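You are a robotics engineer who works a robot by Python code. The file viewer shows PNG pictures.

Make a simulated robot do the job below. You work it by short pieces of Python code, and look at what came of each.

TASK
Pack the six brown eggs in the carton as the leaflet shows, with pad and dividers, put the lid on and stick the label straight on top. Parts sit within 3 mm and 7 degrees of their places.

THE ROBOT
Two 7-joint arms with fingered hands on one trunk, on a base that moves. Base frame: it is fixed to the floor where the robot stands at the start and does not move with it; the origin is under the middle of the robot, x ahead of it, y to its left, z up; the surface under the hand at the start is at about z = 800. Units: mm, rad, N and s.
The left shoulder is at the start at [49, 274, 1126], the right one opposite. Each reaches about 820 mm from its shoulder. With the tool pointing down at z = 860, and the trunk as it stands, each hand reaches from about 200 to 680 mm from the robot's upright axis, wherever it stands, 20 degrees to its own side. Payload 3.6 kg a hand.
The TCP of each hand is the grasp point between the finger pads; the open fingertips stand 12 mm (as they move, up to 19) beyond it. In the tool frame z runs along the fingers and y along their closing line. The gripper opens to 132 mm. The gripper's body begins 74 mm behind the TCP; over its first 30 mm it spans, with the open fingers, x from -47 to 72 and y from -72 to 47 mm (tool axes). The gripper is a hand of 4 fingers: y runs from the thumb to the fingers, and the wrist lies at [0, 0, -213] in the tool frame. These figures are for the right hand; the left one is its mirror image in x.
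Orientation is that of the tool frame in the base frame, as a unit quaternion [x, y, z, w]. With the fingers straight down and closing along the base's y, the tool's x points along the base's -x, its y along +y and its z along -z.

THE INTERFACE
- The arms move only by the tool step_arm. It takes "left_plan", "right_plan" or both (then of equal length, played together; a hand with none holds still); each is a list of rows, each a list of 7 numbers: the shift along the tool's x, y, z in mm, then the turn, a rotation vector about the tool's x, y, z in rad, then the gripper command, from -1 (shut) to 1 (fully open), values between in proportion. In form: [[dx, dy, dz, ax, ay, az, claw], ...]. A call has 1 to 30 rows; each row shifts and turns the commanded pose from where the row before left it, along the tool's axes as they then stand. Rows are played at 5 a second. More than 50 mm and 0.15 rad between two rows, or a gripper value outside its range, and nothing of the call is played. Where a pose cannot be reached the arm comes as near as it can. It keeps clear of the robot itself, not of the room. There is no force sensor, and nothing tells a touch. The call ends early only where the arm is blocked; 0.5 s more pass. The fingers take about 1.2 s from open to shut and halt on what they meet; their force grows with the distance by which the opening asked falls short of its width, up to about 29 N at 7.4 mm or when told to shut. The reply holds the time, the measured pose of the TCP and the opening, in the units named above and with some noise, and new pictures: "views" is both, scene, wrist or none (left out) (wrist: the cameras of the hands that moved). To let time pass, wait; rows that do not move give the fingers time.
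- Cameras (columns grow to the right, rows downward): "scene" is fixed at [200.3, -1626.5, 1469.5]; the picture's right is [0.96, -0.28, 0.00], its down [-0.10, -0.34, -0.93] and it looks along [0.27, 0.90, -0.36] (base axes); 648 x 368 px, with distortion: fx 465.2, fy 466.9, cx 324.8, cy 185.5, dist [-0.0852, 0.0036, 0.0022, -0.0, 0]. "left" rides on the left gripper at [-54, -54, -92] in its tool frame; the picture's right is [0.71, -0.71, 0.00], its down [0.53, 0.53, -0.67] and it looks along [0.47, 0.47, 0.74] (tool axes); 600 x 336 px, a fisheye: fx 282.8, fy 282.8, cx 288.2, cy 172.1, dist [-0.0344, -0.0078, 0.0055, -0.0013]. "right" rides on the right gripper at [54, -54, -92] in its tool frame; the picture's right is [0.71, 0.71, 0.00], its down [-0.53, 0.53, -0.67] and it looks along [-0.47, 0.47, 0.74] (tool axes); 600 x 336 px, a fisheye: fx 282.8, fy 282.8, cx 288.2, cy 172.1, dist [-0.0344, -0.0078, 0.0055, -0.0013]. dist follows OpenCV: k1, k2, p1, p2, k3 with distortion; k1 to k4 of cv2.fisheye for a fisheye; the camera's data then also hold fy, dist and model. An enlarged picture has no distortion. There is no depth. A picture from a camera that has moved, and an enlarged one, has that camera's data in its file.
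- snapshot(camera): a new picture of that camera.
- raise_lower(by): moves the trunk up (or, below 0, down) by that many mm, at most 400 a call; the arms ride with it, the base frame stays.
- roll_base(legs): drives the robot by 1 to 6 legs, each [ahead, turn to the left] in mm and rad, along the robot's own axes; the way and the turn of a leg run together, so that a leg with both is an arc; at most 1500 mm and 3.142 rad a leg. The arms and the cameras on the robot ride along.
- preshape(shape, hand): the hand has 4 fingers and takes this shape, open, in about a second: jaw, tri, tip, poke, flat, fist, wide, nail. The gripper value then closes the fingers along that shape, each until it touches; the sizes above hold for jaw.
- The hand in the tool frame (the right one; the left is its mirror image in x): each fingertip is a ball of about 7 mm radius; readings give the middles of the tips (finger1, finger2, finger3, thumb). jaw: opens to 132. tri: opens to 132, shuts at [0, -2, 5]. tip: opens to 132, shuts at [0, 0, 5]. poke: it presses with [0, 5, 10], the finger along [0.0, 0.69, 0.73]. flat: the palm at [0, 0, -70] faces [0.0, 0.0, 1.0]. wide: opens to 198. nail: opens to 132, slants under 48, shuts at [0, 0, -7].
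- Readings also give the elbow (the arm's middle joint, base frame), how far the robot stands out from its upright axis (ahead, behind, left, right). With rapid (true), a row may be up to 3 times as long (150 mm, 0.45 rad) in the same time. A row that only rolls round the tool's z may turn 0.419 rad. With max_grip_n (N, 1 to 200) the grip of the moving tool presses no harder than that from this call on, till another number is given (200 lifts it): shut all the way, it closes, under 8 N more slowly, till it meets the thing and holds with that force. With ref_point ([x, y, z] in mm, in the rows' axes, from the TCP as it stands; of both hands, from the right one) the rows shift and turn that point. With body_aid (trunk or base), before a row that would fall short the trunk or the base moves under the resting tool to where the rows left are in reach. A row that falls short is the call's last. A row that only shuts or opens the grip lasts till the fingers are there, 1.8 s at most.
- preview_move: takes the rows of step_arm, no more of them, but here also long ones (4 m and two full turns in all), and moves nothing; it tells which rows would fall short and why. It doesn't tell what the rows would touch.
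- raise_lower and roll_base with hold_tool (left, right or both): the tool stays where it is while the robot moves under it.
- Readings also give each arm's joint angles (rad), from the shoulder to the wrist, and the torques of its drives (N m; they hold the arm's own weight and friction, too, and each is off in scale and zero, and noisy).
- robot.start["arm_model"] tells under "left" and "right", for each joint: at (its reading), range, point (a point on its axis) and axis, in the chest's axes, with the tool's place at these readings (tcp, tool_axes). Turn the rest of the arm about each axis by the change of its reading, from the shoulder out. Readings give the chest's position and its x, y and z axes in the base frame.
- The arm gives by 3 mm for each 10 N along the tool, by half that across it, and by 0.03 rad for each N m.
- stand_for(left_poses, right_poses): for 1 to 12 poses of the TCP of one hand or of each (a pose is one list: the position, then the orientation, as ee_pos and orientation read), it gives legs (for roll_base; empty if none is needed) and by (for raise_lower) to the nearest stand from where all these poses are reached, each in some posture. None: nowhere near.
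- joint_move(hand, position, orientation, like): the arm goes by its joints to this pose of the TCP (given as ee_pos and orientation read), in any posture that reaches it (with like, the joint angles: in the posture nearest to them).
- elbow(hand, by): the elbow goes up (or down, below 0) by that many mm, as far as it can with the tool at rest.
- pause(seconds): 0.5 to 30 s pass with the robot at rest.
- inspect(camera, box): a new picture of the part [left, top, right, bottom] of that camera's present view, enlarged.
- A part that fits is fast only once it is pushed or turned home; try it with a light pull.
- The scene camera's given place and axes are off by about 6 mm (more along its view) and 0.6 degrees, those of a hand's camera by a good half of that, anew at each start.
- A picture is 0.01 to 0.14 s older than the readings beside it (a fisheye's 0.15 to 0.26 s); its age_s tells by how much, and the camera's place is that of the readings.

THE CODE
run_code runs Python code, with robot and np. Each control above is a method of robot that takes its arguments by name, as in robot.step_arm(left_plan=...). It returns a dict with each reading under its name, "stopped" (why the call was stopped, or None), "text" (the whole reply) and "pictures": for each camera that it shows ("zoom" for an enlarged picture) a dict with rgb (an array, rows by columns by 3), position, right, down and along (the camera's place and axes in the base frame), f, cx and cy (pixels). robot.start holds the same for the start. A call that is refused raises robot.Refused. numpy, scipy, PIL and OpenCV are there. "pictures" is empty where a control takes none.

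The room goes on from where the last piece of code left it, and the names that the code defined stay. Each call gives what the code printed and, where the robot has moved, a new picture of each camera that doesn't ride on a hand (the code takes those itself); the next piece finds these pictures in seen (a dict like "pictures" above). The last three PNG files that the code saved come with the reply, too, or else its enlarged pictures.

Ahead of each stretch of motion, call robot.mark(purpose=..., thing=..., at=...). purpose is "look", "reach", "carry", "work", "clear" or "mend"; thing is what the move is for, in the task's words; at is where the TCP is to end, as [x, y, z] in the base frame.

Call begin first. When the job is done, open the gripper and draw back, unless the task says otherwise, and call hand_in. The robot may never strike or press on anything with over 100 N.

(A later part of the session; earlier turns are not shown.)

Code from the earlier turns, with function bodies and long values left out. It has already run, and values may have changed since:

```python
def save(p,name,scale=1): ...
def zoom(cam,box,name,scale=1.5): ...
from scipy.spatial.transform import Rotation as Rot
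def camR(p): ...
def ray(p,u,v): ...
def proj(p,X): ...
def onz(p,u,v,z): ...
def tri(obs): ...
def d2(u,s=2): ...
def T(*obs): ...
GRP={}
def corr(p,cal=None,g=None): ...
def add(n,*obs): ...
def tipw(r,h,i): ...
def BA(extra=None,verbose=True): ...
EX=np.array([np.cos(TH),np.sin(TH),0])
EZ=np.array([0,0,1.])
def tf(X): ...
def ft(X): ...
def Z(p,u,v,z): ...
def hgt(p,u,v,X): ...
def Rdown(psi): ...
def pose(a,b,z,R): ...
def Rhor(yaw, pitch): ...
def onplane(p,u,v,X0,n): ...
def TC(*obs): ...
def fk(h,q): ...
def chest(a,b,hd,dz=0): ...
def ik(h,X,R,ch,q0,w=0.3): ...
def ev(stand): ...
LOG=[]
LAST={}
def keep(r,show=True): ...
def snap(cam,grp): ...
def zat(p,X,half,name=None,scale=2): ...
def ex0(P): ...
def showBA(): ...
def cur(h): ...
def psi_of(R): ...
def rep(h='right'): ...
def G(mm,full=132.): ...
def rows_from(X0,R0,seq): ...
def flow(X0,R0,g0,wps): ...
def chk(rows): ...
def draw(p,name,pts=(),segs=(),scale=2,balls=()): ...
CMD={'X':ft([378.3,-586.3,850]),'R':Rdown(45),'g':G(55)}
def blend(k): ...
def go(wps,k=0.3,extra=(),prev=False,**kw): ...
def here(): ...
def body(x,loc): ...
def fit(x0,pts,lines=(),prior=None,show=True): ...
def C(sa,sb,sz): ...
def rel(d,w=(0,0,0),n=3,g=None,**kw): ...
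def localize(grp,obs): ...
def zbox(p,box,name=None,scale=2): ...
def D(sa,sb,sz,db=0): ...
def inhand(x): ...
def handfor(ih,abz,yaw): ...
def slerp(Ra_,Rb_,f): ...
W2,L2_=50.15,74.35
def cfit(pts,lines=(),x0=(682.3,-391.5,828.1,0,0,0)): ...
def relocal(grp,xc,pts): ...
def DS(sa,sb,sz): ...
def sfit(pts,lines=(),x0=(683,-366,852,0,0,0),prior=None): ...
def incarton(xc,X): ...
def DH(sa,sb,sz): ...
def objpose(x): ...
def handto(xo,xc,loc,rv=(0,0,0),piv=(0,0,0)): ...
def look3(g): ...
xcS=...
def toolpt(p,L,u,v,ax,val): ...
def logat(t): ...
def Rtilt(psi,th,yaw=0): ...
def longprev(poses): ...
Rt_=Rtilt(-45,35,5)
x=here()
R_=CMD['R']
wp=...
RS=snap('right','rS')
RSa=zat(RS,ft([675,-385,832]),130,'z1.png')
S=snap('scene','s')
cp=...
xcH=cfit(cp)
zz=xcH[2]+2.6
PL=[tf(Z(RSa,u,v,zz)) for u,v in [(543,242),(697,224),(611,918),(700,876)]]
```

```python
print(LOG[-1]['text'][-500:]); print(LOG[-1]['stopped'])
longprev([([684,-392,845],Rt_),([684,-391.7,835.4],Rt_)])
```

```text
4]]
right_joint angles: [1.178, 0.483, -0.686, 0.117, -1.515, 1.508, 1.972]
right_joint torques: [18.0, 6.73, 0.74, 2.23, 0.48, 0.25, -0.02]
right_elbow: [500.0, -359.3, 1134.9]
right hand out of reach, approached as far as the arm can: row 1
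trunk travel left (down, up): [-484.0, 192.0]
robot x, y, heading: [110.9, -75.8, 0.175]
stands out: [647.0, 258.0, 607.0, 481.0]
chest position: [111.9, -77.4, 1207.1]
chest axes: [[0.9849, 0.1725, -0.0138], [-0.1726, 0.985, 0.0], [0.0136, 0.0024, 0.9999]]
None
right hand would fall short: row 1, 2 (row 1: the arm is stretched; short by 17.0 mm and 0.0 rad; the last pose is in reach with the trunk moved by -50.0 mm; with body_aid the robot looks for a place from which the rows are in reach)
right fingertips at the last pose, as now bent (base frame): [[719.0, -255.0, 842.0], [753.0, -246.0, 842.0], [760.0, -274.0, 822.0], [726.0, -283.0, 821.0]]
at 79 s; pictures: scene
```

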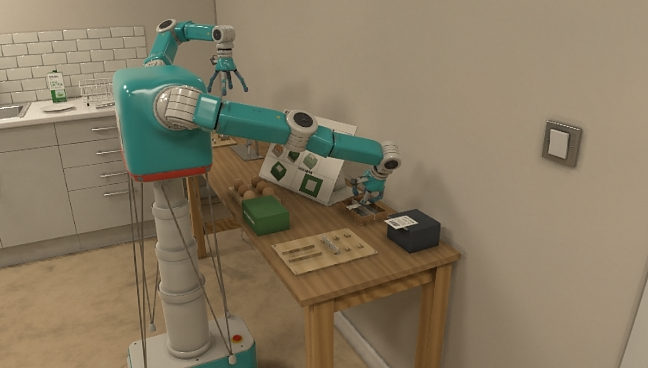

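```python
rel([-10,0,8],n=2,k=0)
r=keep(robot.raise_lower(by=-70,hold_tool='both')); rep(); print(tf(cur('right')[0]-CMD['X']),LAST['trunk travel left (down, up)'])
```

```text
dev [-0.37 -0.18  0.2 ] [-4.1 -5.  -2.5]
right tcp [ 673.63 -398.18  876.2 ] psi -45.66 zaxis [ -44.  568. -822.] gap 37.5 q [1.014, 0.63, -0.661, 0.572, -1.511, 1.499, 2.215] el [ 398.37 -496.1  1109.6 ] t 79.5
right tcp [ 674.09 -396.74  875.8 ] psi -45.72 zaxis [ -46.  569. -821.] gap 37.5 q [1.035, 0.763, -0.646, 0.838, -1.459, 1.573, 2.409] el [ 392.7  -530.74 1056.  ] t 81.2
[ 0.09  1.26 -0.2 ] [-414.0, 262.0]
at 81 s; pictures: scene
```

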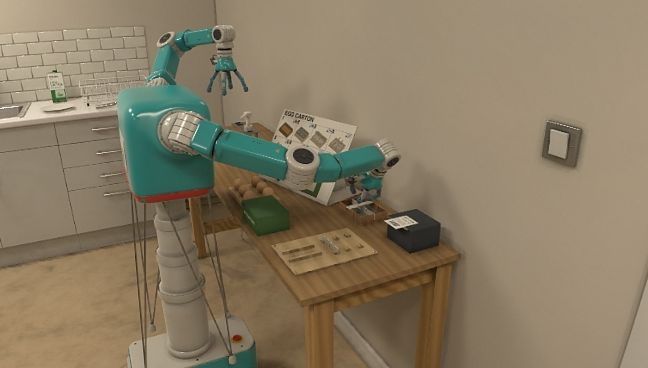

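```python
go([([683.5,-396,852],Rt_,G(38),4),([683.5,-393.5,836],Rt_,G(38),4)],extra=[G(38)],k=0)
RT1=snap('right','rT'); RTa=zat(RT1,ft([672,-388,828]),130,'z1.png')
S=snap('scene','s'); S27=zat(S,ft([682,-395,835]),20,'z3.png'); print([tf(tipw(LAST,'right',i)) for i in range(4)])
```

```text
dev [-0.36  1.47 -0.8 ] [-2.7 -3.  -2.5]
right tcp [ 683.14 -392.03  835.2 ] psi -45.72 zaxis [ -46.  569. -821.] gap 37.5 q [1.059, 0.668, -0.677, 0.639, -1.482, 1.525, 2.281] el [ 405.34 -499.76 1048.1 ] t 83.1
[array([ 663.72, -376.77,  841.51]), array([ 699.97, -373.23,  841.57]), array([ 702.36, -403.2 ,  821.51]), array([ 666.  , -404.55,  820.9 ])]
at 83 s; pictures: scene, z1.png, z3.png
```

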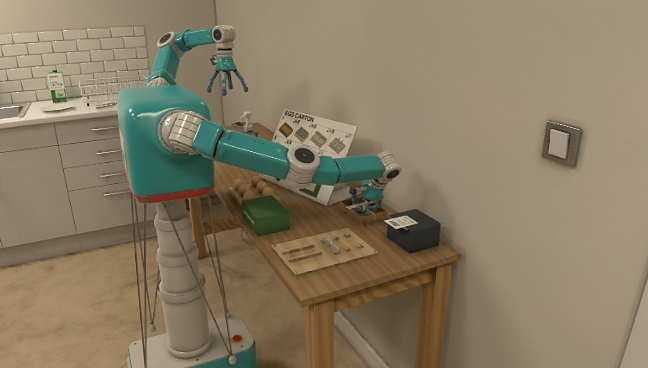

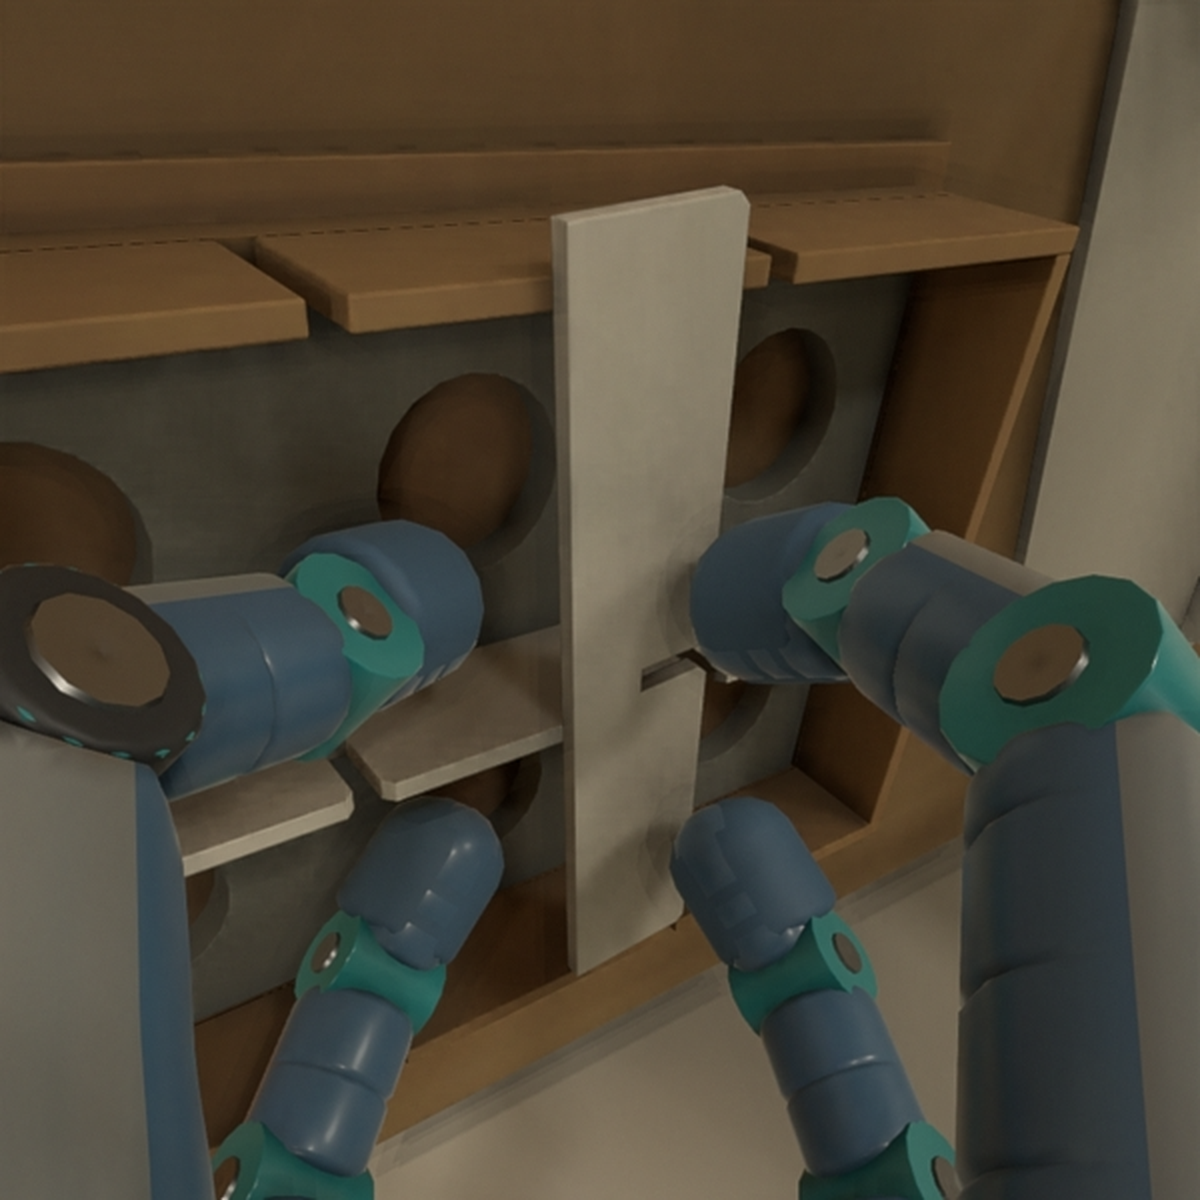

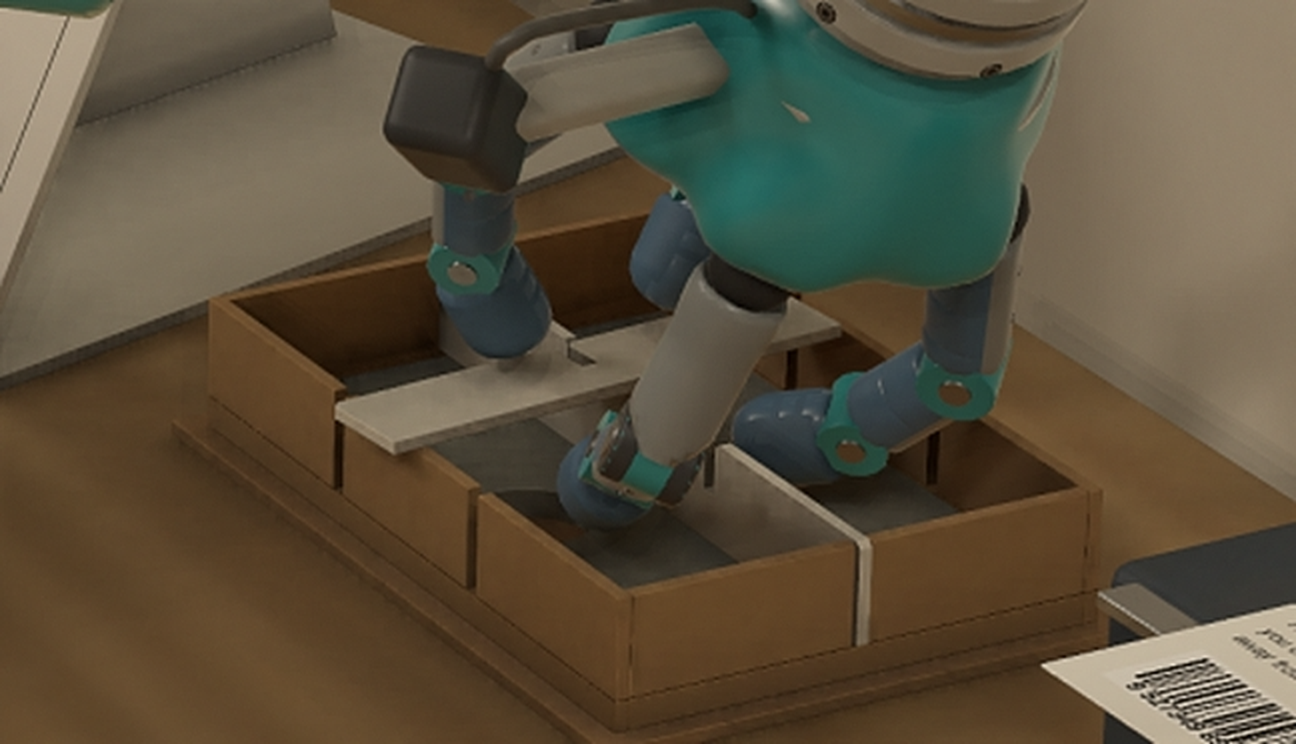

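```python
cp=[(RTa,1079,229,[-W2,L2_,0]),(RTa,304,299,[-W2,-25.95,0]),(RTa,351,295,[-W2,-22.55,0]),(RTa,770,257,[-W2,22.55,0]),(RTa,799,255,[-W2,25.95,0]),(RTa,872,827,[W2,L2_,0]),(RTa,219,241,[-W2,-25.95,-20]),(RTa,256,238,[-W2,-22.55,-20]),(RTa,943,195,[-W2,L2_,-20]),(RTa,307,337,[-W2+3,-25.95,0]),(RTa,352,333,[-W2+3,-22.55,0])]
xcH=cfit(cp); zz=xcH[2]+2.6
PL=[tf(Z(RTa,u,v,zz)) for u,v in [(567,221),(744,193),(579,977),(750,208),(700,680)]]; print(PL)
print('long',tf(Z(RTa,560,728,xcH[2])),tf(Z(RTa,560,742,xcH[2])))
tips=[tipw(LAST,'right',i) for i in range(4)]
draw(RTa,'z1.png',balls=[(t,7) for t in tips]+[(t,8.5) for t in tips])
```

```text
fit [ 681.28 -391.74  825.47    0.53   -0.     -0.96] 
 res [-1.8 -0.2  2.2 -0.2 -0.7 -0.  -0.  -0.2 -2.2 -0.4  0.4  0.7 -0.8 -1.1 -0.6 -0.7  3.4  0.3  2.7  1.3  0.3  1.1  0.3 -0. ] 
 sd [0.11 0.23 0.37 1.98 1.83 1.68]
[array([ 626.28, -395.68,  828.07]), array([ 624.9 , -376.32,  828.07]), array([ 728.55, -386.5 ,  828.07]), array([ 626.15, -375.3 ,  828.07]), array([ 679.41, -371.53,  828.07])]
long [ 681.62 -391.19  825.47] [ 683.8  -391.05  825.47]
at 83 s; pictures: z1.png
```

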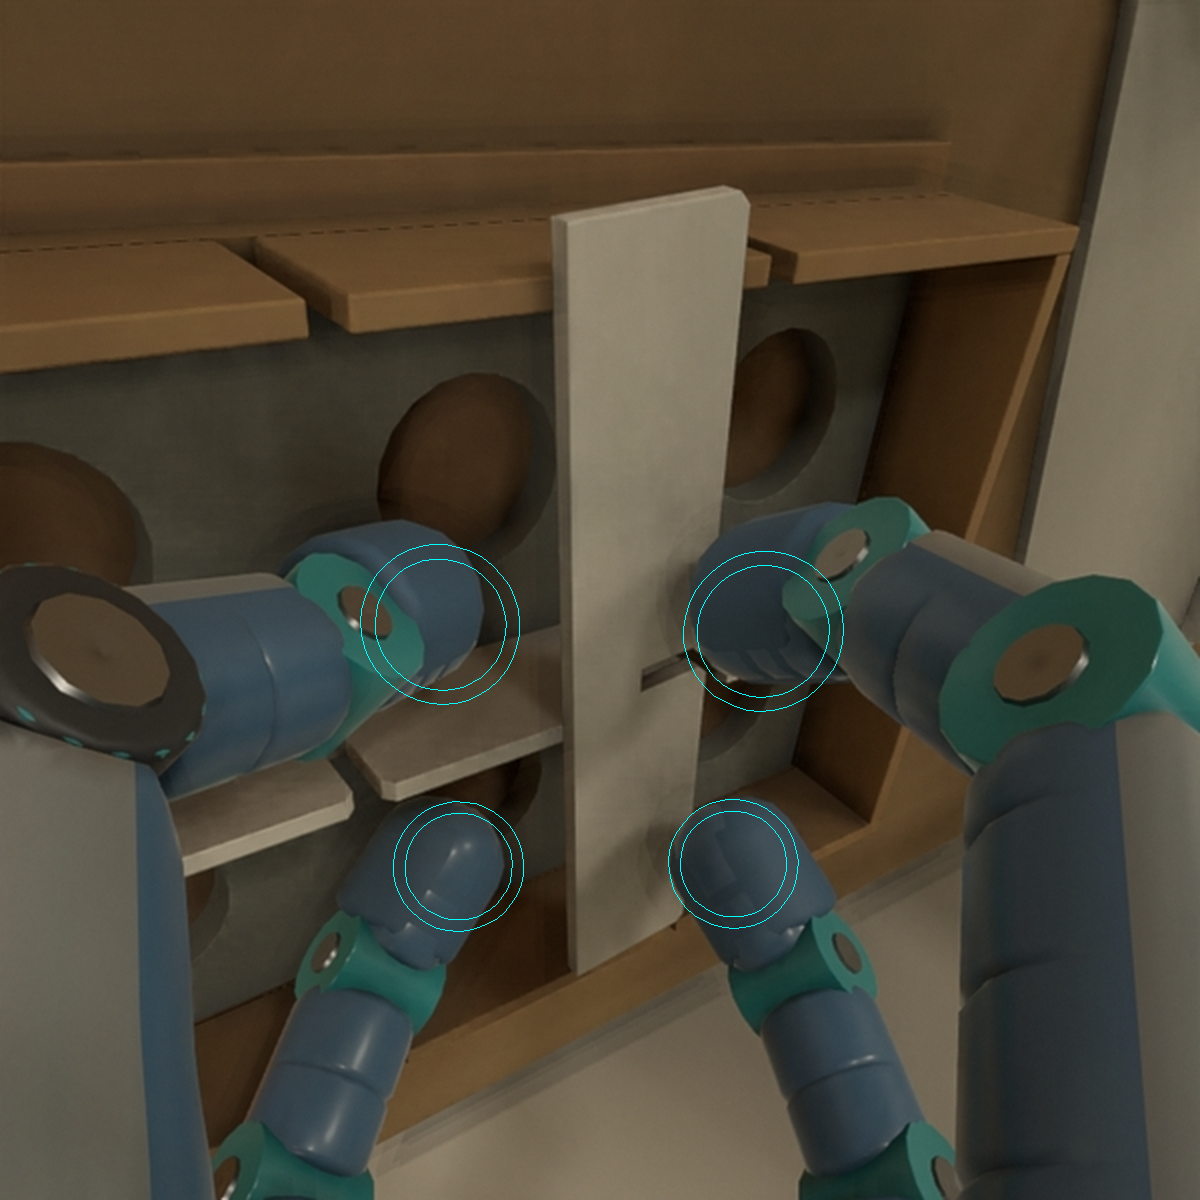

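```python
draw(S27,'z1.png',balls=[(t,7) for t in tips])
for nm,a,b in [('top-near',(RTa,567,221),(S27,395,444)),('bot-near',(RTa,744,193),(S27,337,404)),('top-far',(RTa,579,977),(S27,840,328)),('c3',(RTa,1079,229),(S27,209,301)),('slot',(RTa,304,299),(S27,478,497)),('notch',(RTa,641,688),(S27,593,361))]:
    X,res=TC(a,b); print(nm,tf(X),res)
RTb=zat(RT1,ft([731,-345,825]),34,'z2.png')
```

```text
top-near [ 625.84 -399.12  832.36] [0.7, 0.7]
bot-near [ 623.89 -382.01  833.83] [0.3, 0.3]
top-far [ 728.07 -386.89  829.36] [0.8, 0.8]
c3 [ 630.03 -322.97  829.89] [0.4, 0.4]
slot [ 630.89 -419.81  829.04] [0.9, 0.9]
notch [ 675.17 -384.83  832.42] [1.2, 1.2]
at 83 s; pictures: z1.png, z2.png
```

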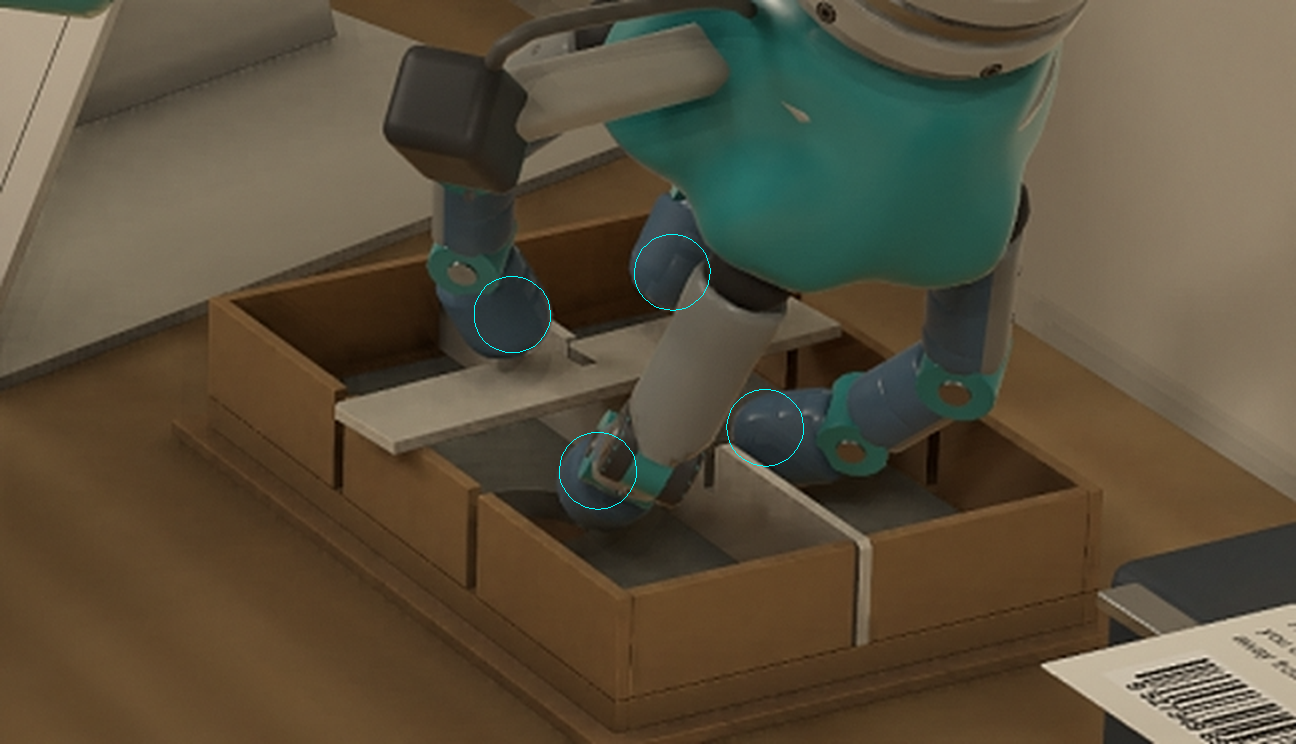

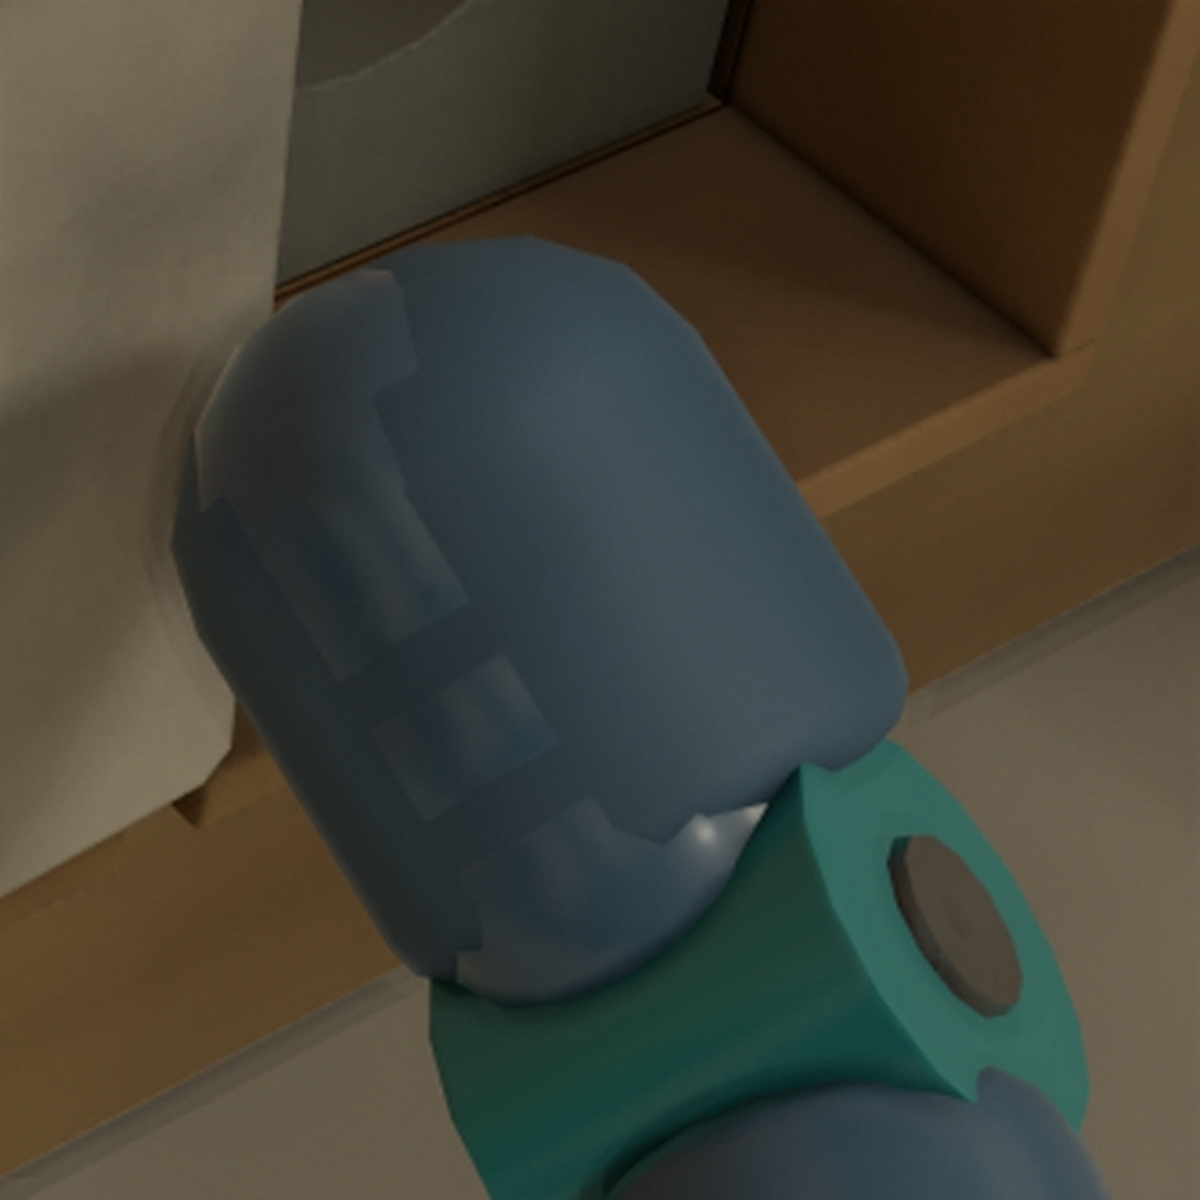

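```python
x=here(); ub=np.array([-np.sin(np.radians(5)),np.cos(np.radians(5)),0])
go([(x+ub*5+[0,0,-2.4],Rt_,G(38),3),(x+ub*12.6+[0,0,-2.9],Rt_,G(38),4),(x+ub*12.8+[0,0,2],Rt_,G(34),4),(x+ub*13.3+[0,0,8.5],Rt_,G(25),6)],extra=[G(25)],k=0)
RU=snap('right','rU'); RUa=zat(RU,ft([668,-380,835]),130,'z1.png')
S=snap('scene','s'); S28=zat(S,ft([682,-385,838]),20,'z3.png'); print([tf(tipw(LAST,'right',i)) for i in range(4)])
```

```text
dev [0.65 0.73 0.3 ] [-2.7 -3.  -2.5]
right tcp [ 683.   -379.52  844.8 ] psi -45.72 zaxis [ -46.  569. -821.] gap 23.1 q [1.052, 0.679, -0.679, 0.716, -1.478, 1.518, 2.346] el [ 401.58 -505.59 1049.4 ] t 87.2
[array([ 668.88, -365.46,  847.42]), array([ 695.38, -364.25,  848.36]), array([ 697.29, -386.97,  833.47]), array([ 670.64, -388.2 ,  832.29])]
at 87 s; pictures: scene, z1.png, z3.png
```

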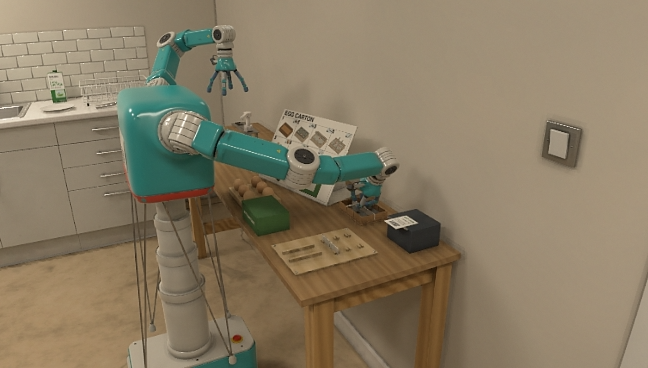

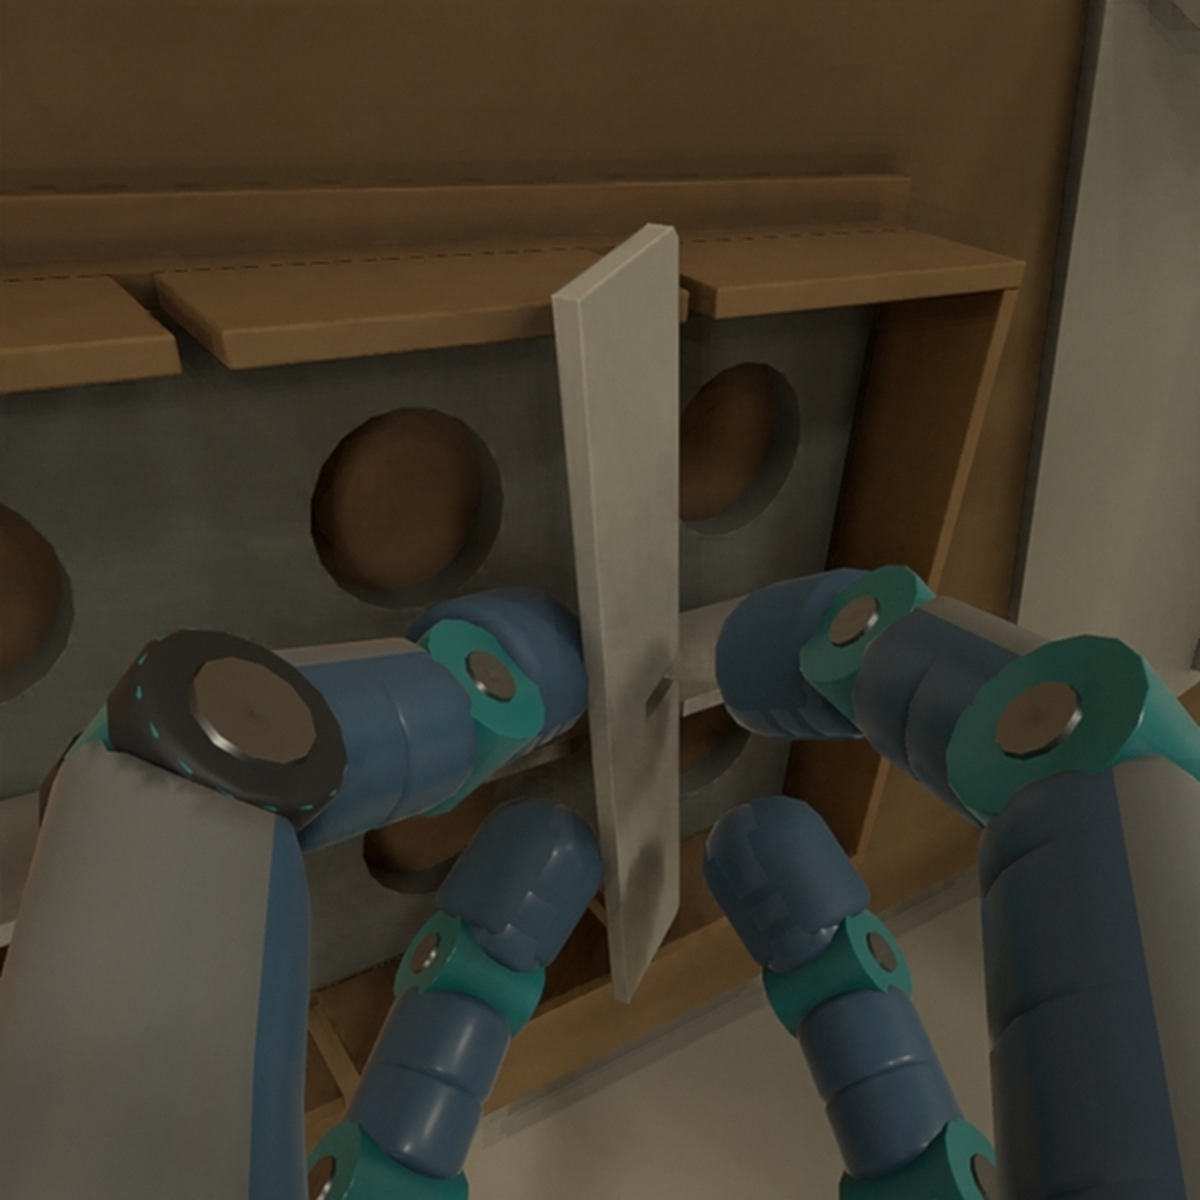

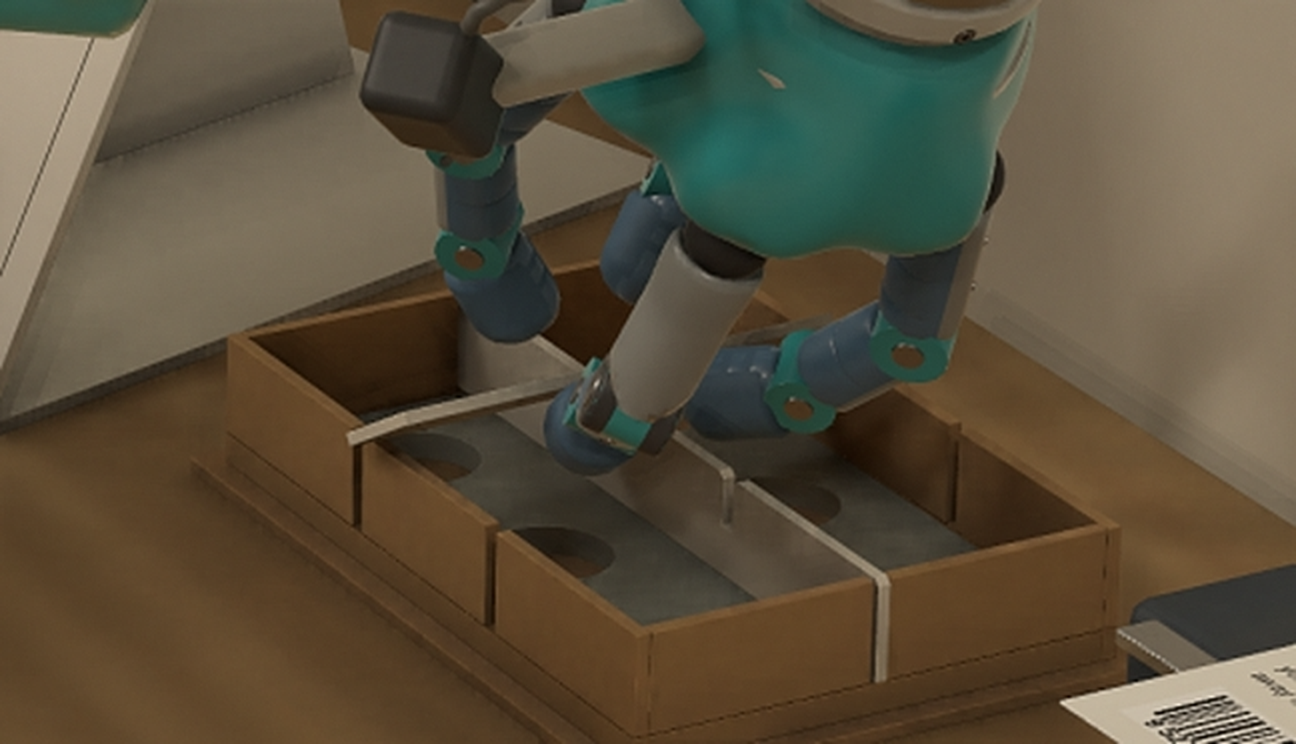

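```python
def DF(sa,sb,z): return [sa*50.12,sb*1.3,-z]
dp=[(RUa,553,296,DF(-1,-1,0)),(RUa,578,301,DF(-1,1,0)),(RUa,647,225,DF(-1,-1,17.9)),(RUa,672,226,DF(-1,1,17.9)),(RUa,614,999,DF(1,-1,0)),(RUa,628,1003,DF(1,1,0)),(RUa,679,903,DF(1,1,17.9))]
xs=fit([678,-388,841,900,0,80],dp)
Po,Ro=objpose(xs); tips=[tipw(LAST,'right',i) for i in range(4)]
print('tips in plate frame',[Ro.inv().apply(t-Po) for t in tips]); print('down axis',tf(Ro.apply([0,0,-1])),'bottom',[tf(body(xs,DF(a,-1,19.2))) for a in (-1,1)])
```

```text
fit [ 676.53 -384.89  838.82 1027.24  131.04  105.41] 
 res [-1.5  0.   0.8 -0.  -0.3 -0.7  0.6  0.7  0.1 -1.1  0.8 -0.2 -1.   6.4] 
 sd [ 0.23  0.39  0.56 13.67  7.75  2.66]
tips in plate frame [array([ -5.18,  17.55, -13.24]), array([21.11, 18.29, -9.6 ]), array([20.49, -6.2 ,  2.3 ]), array([-5.92, -7.15, -1.47])]
down axis [-0.16  0.85 -0.51] bottom [array([ 624.06, -376.79,  830.88]), array([ 723.01, -361.87,  824.94])]
at 87 s; pictures: none, as the robot has not moved
```

```python
cp=[(RUa,1025,262,[-W2,L2_,0]),(RUa,175,335,[-W2,-25.95,0]),(RUa,220,331,[-W2,-22.55,0]),(RUa,688,291,[-W2,22.55,0]),(RUa,718,290,[-W2,25.95,0]),(RUa,112,276,[-W2,-25.95,-20]),(RUa,155,273,[-W2,-22.55,-20]),(RUa,897,229,[-W2,L2_,-20]),(RUa,181,373,[-W2+3,-25.95,0]),(RUa,229,369,[-W2+3,-22.55,0]),(RUa,857,857,[W2-3,L2_-3,0])]
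xcH=cfit(cp)
relocal('rU',xcS,cp)
sp=[(S28,404,412,DF(-1,1,0)),(S28,409,421,DF(-1,-1,0)),(S28,347,437,DF(-1,1,17.9)),(S28,352,446,DF(-1,-1,17.9))]
xs=fit([678,-388,841,900,0,80],dp[:-1]+sp)
Po,Ro=objpose(xs); g=GRP['rU']; q0_=corr(RU,None,np.zeros(6))['position']
tips2=[q0_+g[:3]+Rot.from_rotvec(g[3:]/1000).apply(t-q0_) for t in tips]
print('tips in plate frame',[Ro.inv().apply(t-Po) for t in tips2]); print('down axis',tf(Ro.apply([0,0,-1])),'bottom',[tf(body(xs,DF(a,-1,19.2))) for a in (-1,1)])
RUb=zat(RU,ft([683,-385,838]),55,'z1.png')
```

```text
fit [ 681.14 -392.3   827.95    0.61   -2.56    0.48] 
 res [ 0.   0.2  0.  -0.2  0.5 -0.1  0.2  0.  -1.2 -0.7 -0.4 -0.8 -1.4 -0.5  5.9  0.3  1.6  1.6 -0.   1.3 -1.5 -0.7  0.3 -1.3] 
 sd [0.09 0.15 0.33 2.   3.31 1.74]
loc [ 2.68  0.47  0.31 -0.49  0.47  9.59] [ 0.1 -0.4  0.1  0.4  0.5  0.4  0.2 -0.1 -1.2 -0.8 -0.4 -0.6 -1.4 -0.3  6.  -0.4  1.7  2.1  0.   1.7 -1.5 -1.5]
fit [ 679.01 -383.7   838.23 1020.13  120.32  111.49] 
 res [-0.5 -1.1  1.7 -1.4 -0.8  0.4 -0.1  1.6 -0.2 -0.9  0.5 -0.   0.3 -0.5 -0.2  2.   1.5 -3.   0.9 -0.7] 
 sd [ 0.16  0.23  0.31 13.19  5.03  2.75]
tips in plate frame [array([ -5.7 ,  18.11, -12.18]), array([20.64, 18.7 , -8.91]), array([20.07, -5.87,  2.83]), array([-6.41, -6.67, -0.58])]
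down axis [-0.15  0.84 -0.52] bottom [array([ 626.64, -375.67,  829.59]), array([ 725.65, -360.76,  824.78])]
at 87 s; pictures: z1.png
```

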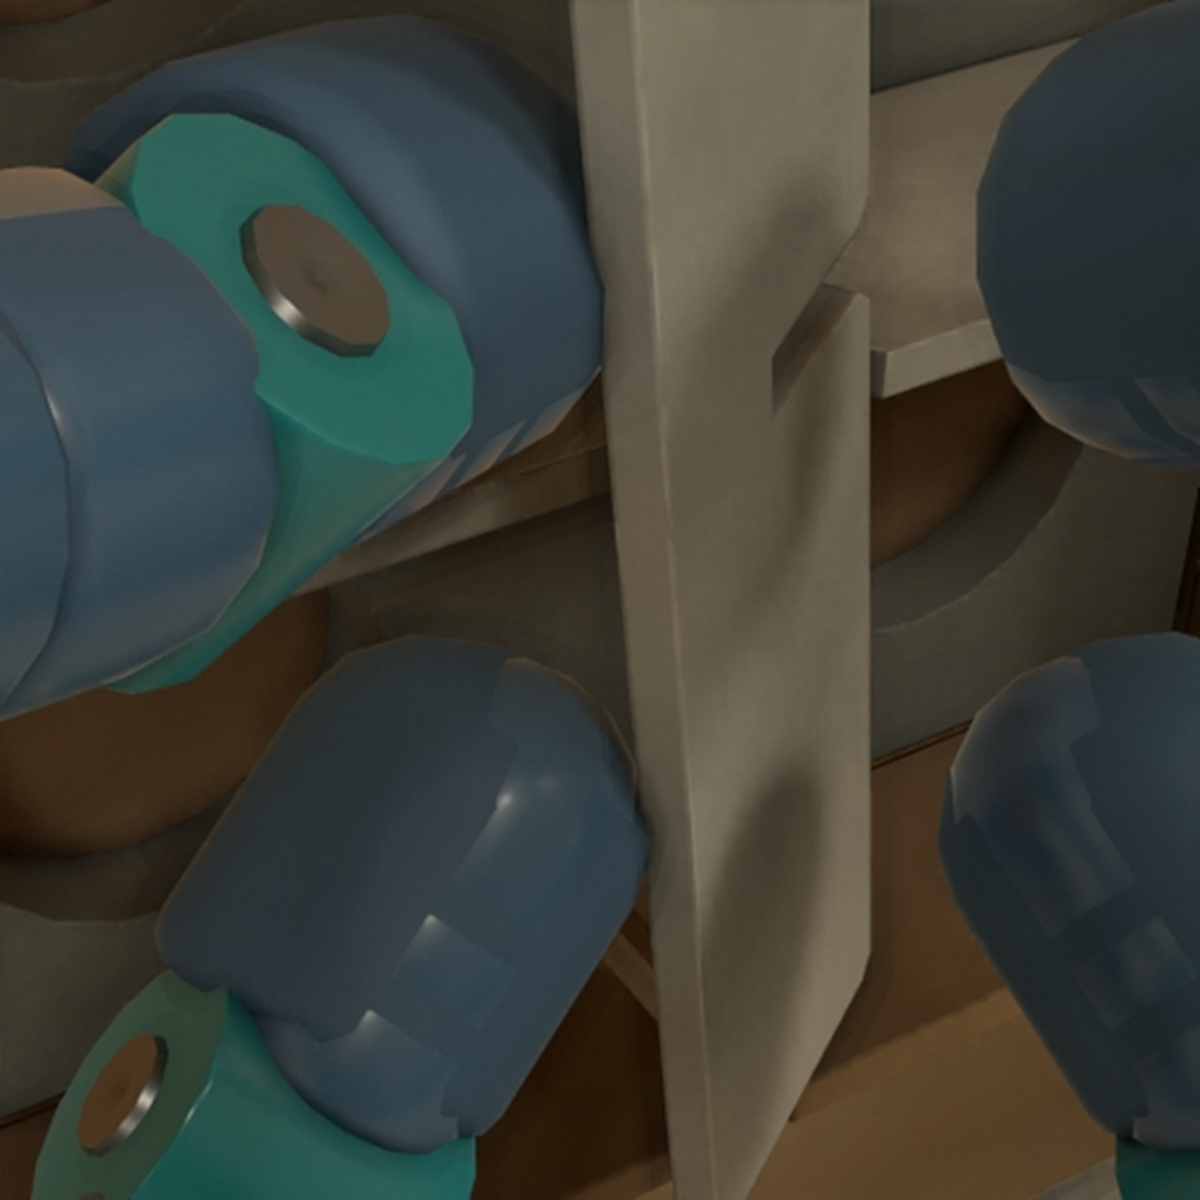

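```python
x=here()
go([(x+ub*5.8+[0,0,-0.5],Rt_,G(25),7)],extra=[G(25)],k=0)
RV=snap('right','rV'); RVa=zat(RV,ft([668,-376,835]),130,'z1.png')
S=snap('scene','s'); S29=zat(S,ft([682,-385,838]),20,'z3.png'); tips=[tipw(LAST,'right',i) for i in range(4)]; print([tf(t) for t in tips])
```

```text
dev [-0.21  1.59 -0.3 ] [-2.7 -3.  -2.5]
right tcp [ 681.62 -372.89  843.7 ] psi -45.72 zaxis [ -46.  569. -821.] gap 23.4 q [1.045, 0.677, -0.681, 0.742, -1.48, 1.51, 2.367] el [ 399.71 -506.99 1046.4 ] t 88.9
[array([ 667.5 , -358.83,  846.32]), array([ 694.29, -357.59,  847.02]), array([ 695.91, -380.33,  832.37]), array([ 669.27, -381.56,  831.19])]
at 89 s; pictures: scene, z1.png, z3.png
```

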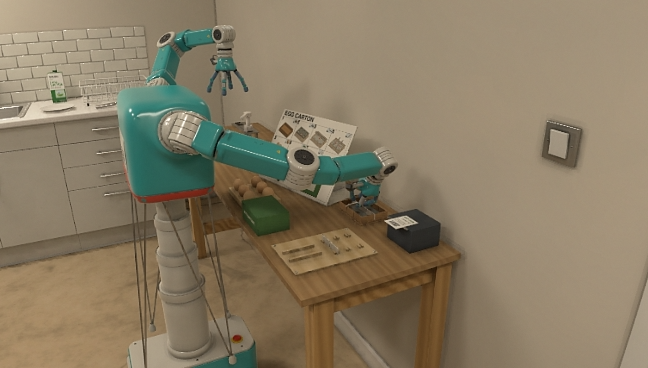

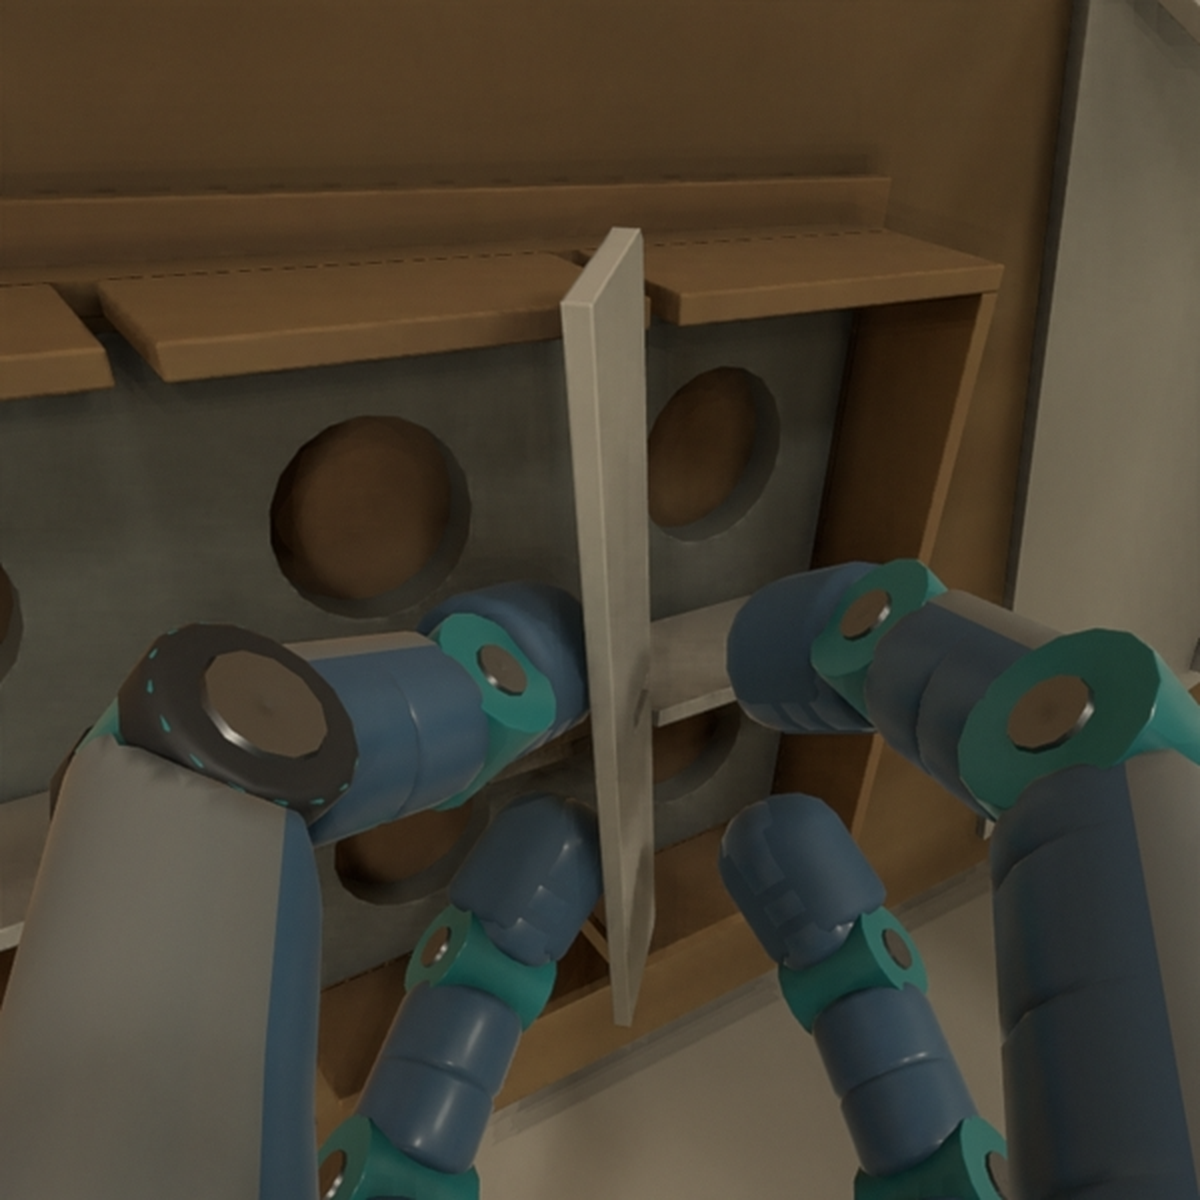

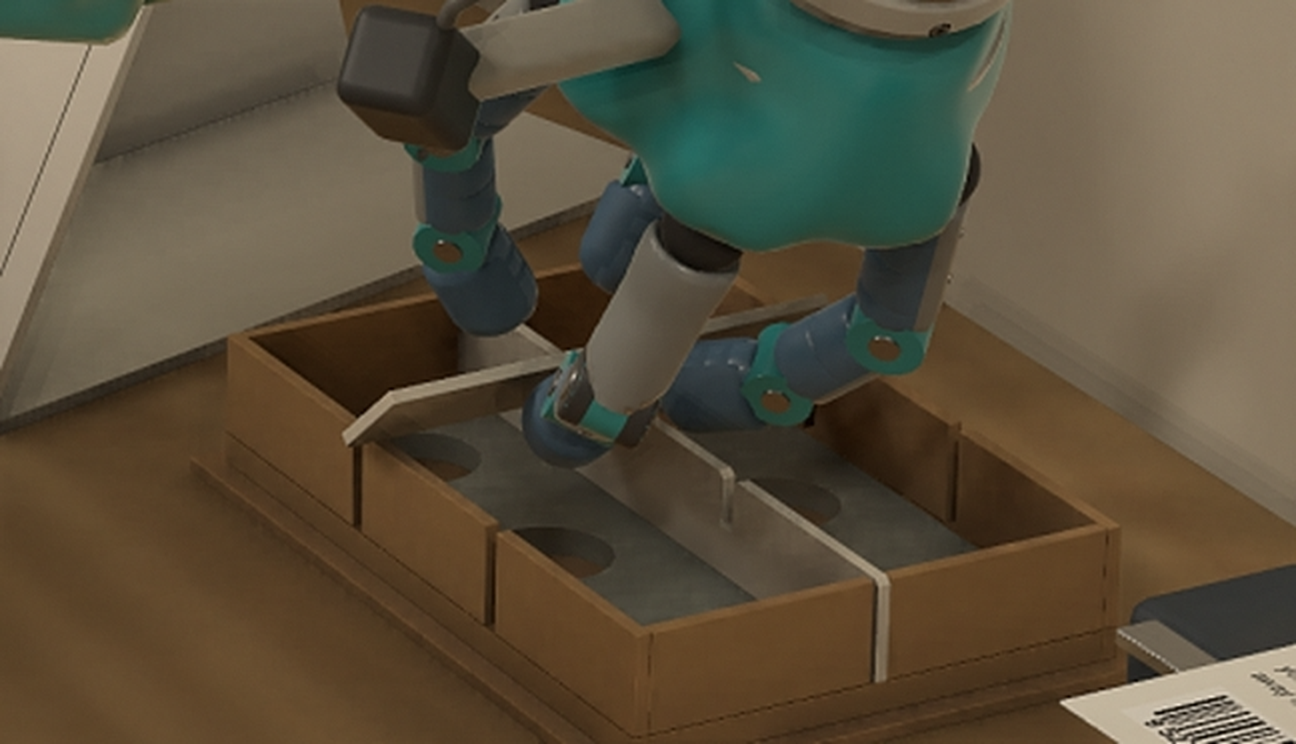

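```python
cp=[(RVa,1003,267,[-W2,L2_,0]),(RVa,106,349,[-W2,-25.95,0]),(RVa,156,345,[-W2,-22.55,0]),(RVa,649,296,[-W2,22.55,0]),(RVa,681,294,[-W2,25.95,0]),(RVa,52,285,[-W2,-25.95,-20]),(RVa,96,282,[-W2,-22.55,-20]),(RVa,114,386,[-W2+3,-25.95,0]),(RVa,164,382,[-W2+3,-22.55,0])]
relocal('rV',xcS,cp)
dp=[(RVa,561,303,DF(-1,-1,0)),(RVa,590,305,DF(-1,1,0)),(RVa,613,228,DF(-1,-1,17.9)),(RVa,640,230,DF(-1,1,17.9)),(RVa,615,1023,DF(1,-1,0)),(RVa,631,1025,DF(1,1,0))]
sp=[(S29,388,393,DF(-1,1,0)),(S29,397,403,DF(-1,-1,0)),(S29,343,435,DF(-1,1,17.9)),(S29,350,445,DF(-1,-1,17.9))]
xs=fit([678,-380,841,700,0,80],dp+sp)
Po,Ro=objpose(xs); g=GRP['rV']; q0_=corr(RV,None,np.zeros(6))['position']
tips2=[q0_+g[:3]+Rot.from_rotvec(g[3:]/1000).apply(t-q0_) for t in tips]
print('tips in plate frame',[Ro.inv().apply(t-Po) for t in tips2]); print('down axis',tf(Ro.apply([0,0,-1])),'long axis',tf(Ro.apply([1,0,0])),'bottom',[tf(body(xs,DF(a,-1,19.2))) for a in (-1,1)])
print([tf(t) for t in tips2])
```

```text
loc [ 1.26  0.13  1.9  -0.39 -0.29  5.59] [ 0.3 -3.2  0.1  0.4 -0.4 -0.   0.5 -0.1 -1.2 -0.6 -0.5 -0.4 -0.8 -0.4  2.   2.9  0.7  2.1]
fit [ 678.61 -380.93  841.32  792.44   82.28  100.44] 
 res [-0.9 -1.3  1.  -1.2 -0.6  1.3  0.1  1.1 -0.2 -0.6  0.4 -0.2  0.9 -0.8 -0.9  0.6  1.  -1.6  0.2 -0.2] 
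 sd [ 0.17  0.22  0.27 11.88  4.61  2.76]
tips in plate frame [array([ -7.7 ,  21.09, -12.08]), array([19.01, 20.98, -9.59]), array([18.52, -5.44, -3.57]), array([-8.03, -5.68, -6.39])]
down axis [-0.11  0.71 -0.7 ] long axis [ 0.99  0.12 -0.04] bottom [array([ 626.83, -374.34,  828.77]), array([ 726.27, -362.22,  825.16])]
[array([ 668.38, -358.61,  848.21]), array([ 695.17, -357.22,  848.91]), array([ 696.92, -379.97,  834.27]), array([ 670.28, -381.35,  833.08])]
at 89 s; pictures: none, as the robot has not moved
```

```python
x=here(); nrm=ub*np.cos(np.radians(35))+EZ*np.sin(np.radians(35))
go([(x-nrm*3.8,Rt_,G(11),6),(x-nrm*5.0+[0,0,0.7],Rt_,G(4),3)],extra=[-1,-1],k=0,max_grip_n=8)
RW=snap('right','rW'); RWa=zat(RW,ft([668,-376,835]),130,'z1.png')
S=snap('scene','s'); S30=zat(S,ft([682,-385,838]),20,'z3.png'); print(LAST['right_fingertips'])
```

```text
dev [-0.52  0.18  1.47] [-2.7 -3.  -2.5]
right tcp [ 681.67 -378.38  843.3 ] psi -45.72 zaxis [ -46.  569. -821.] gap 9.6 q [1.047, 0.677, -0.682, 0.723, -1.478, 1.513, 2.351] el [ 402.17 -509.76 1046.5 ] t 92.8
[[7.9, -0.5, 3.1], [-0.5, 9.0, 3.7], [-7.8, -0.5, 3.8], [-0.3, -8.1, 3.7]]
at 93 s; pictures: scene, z1.png, z3.png
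```

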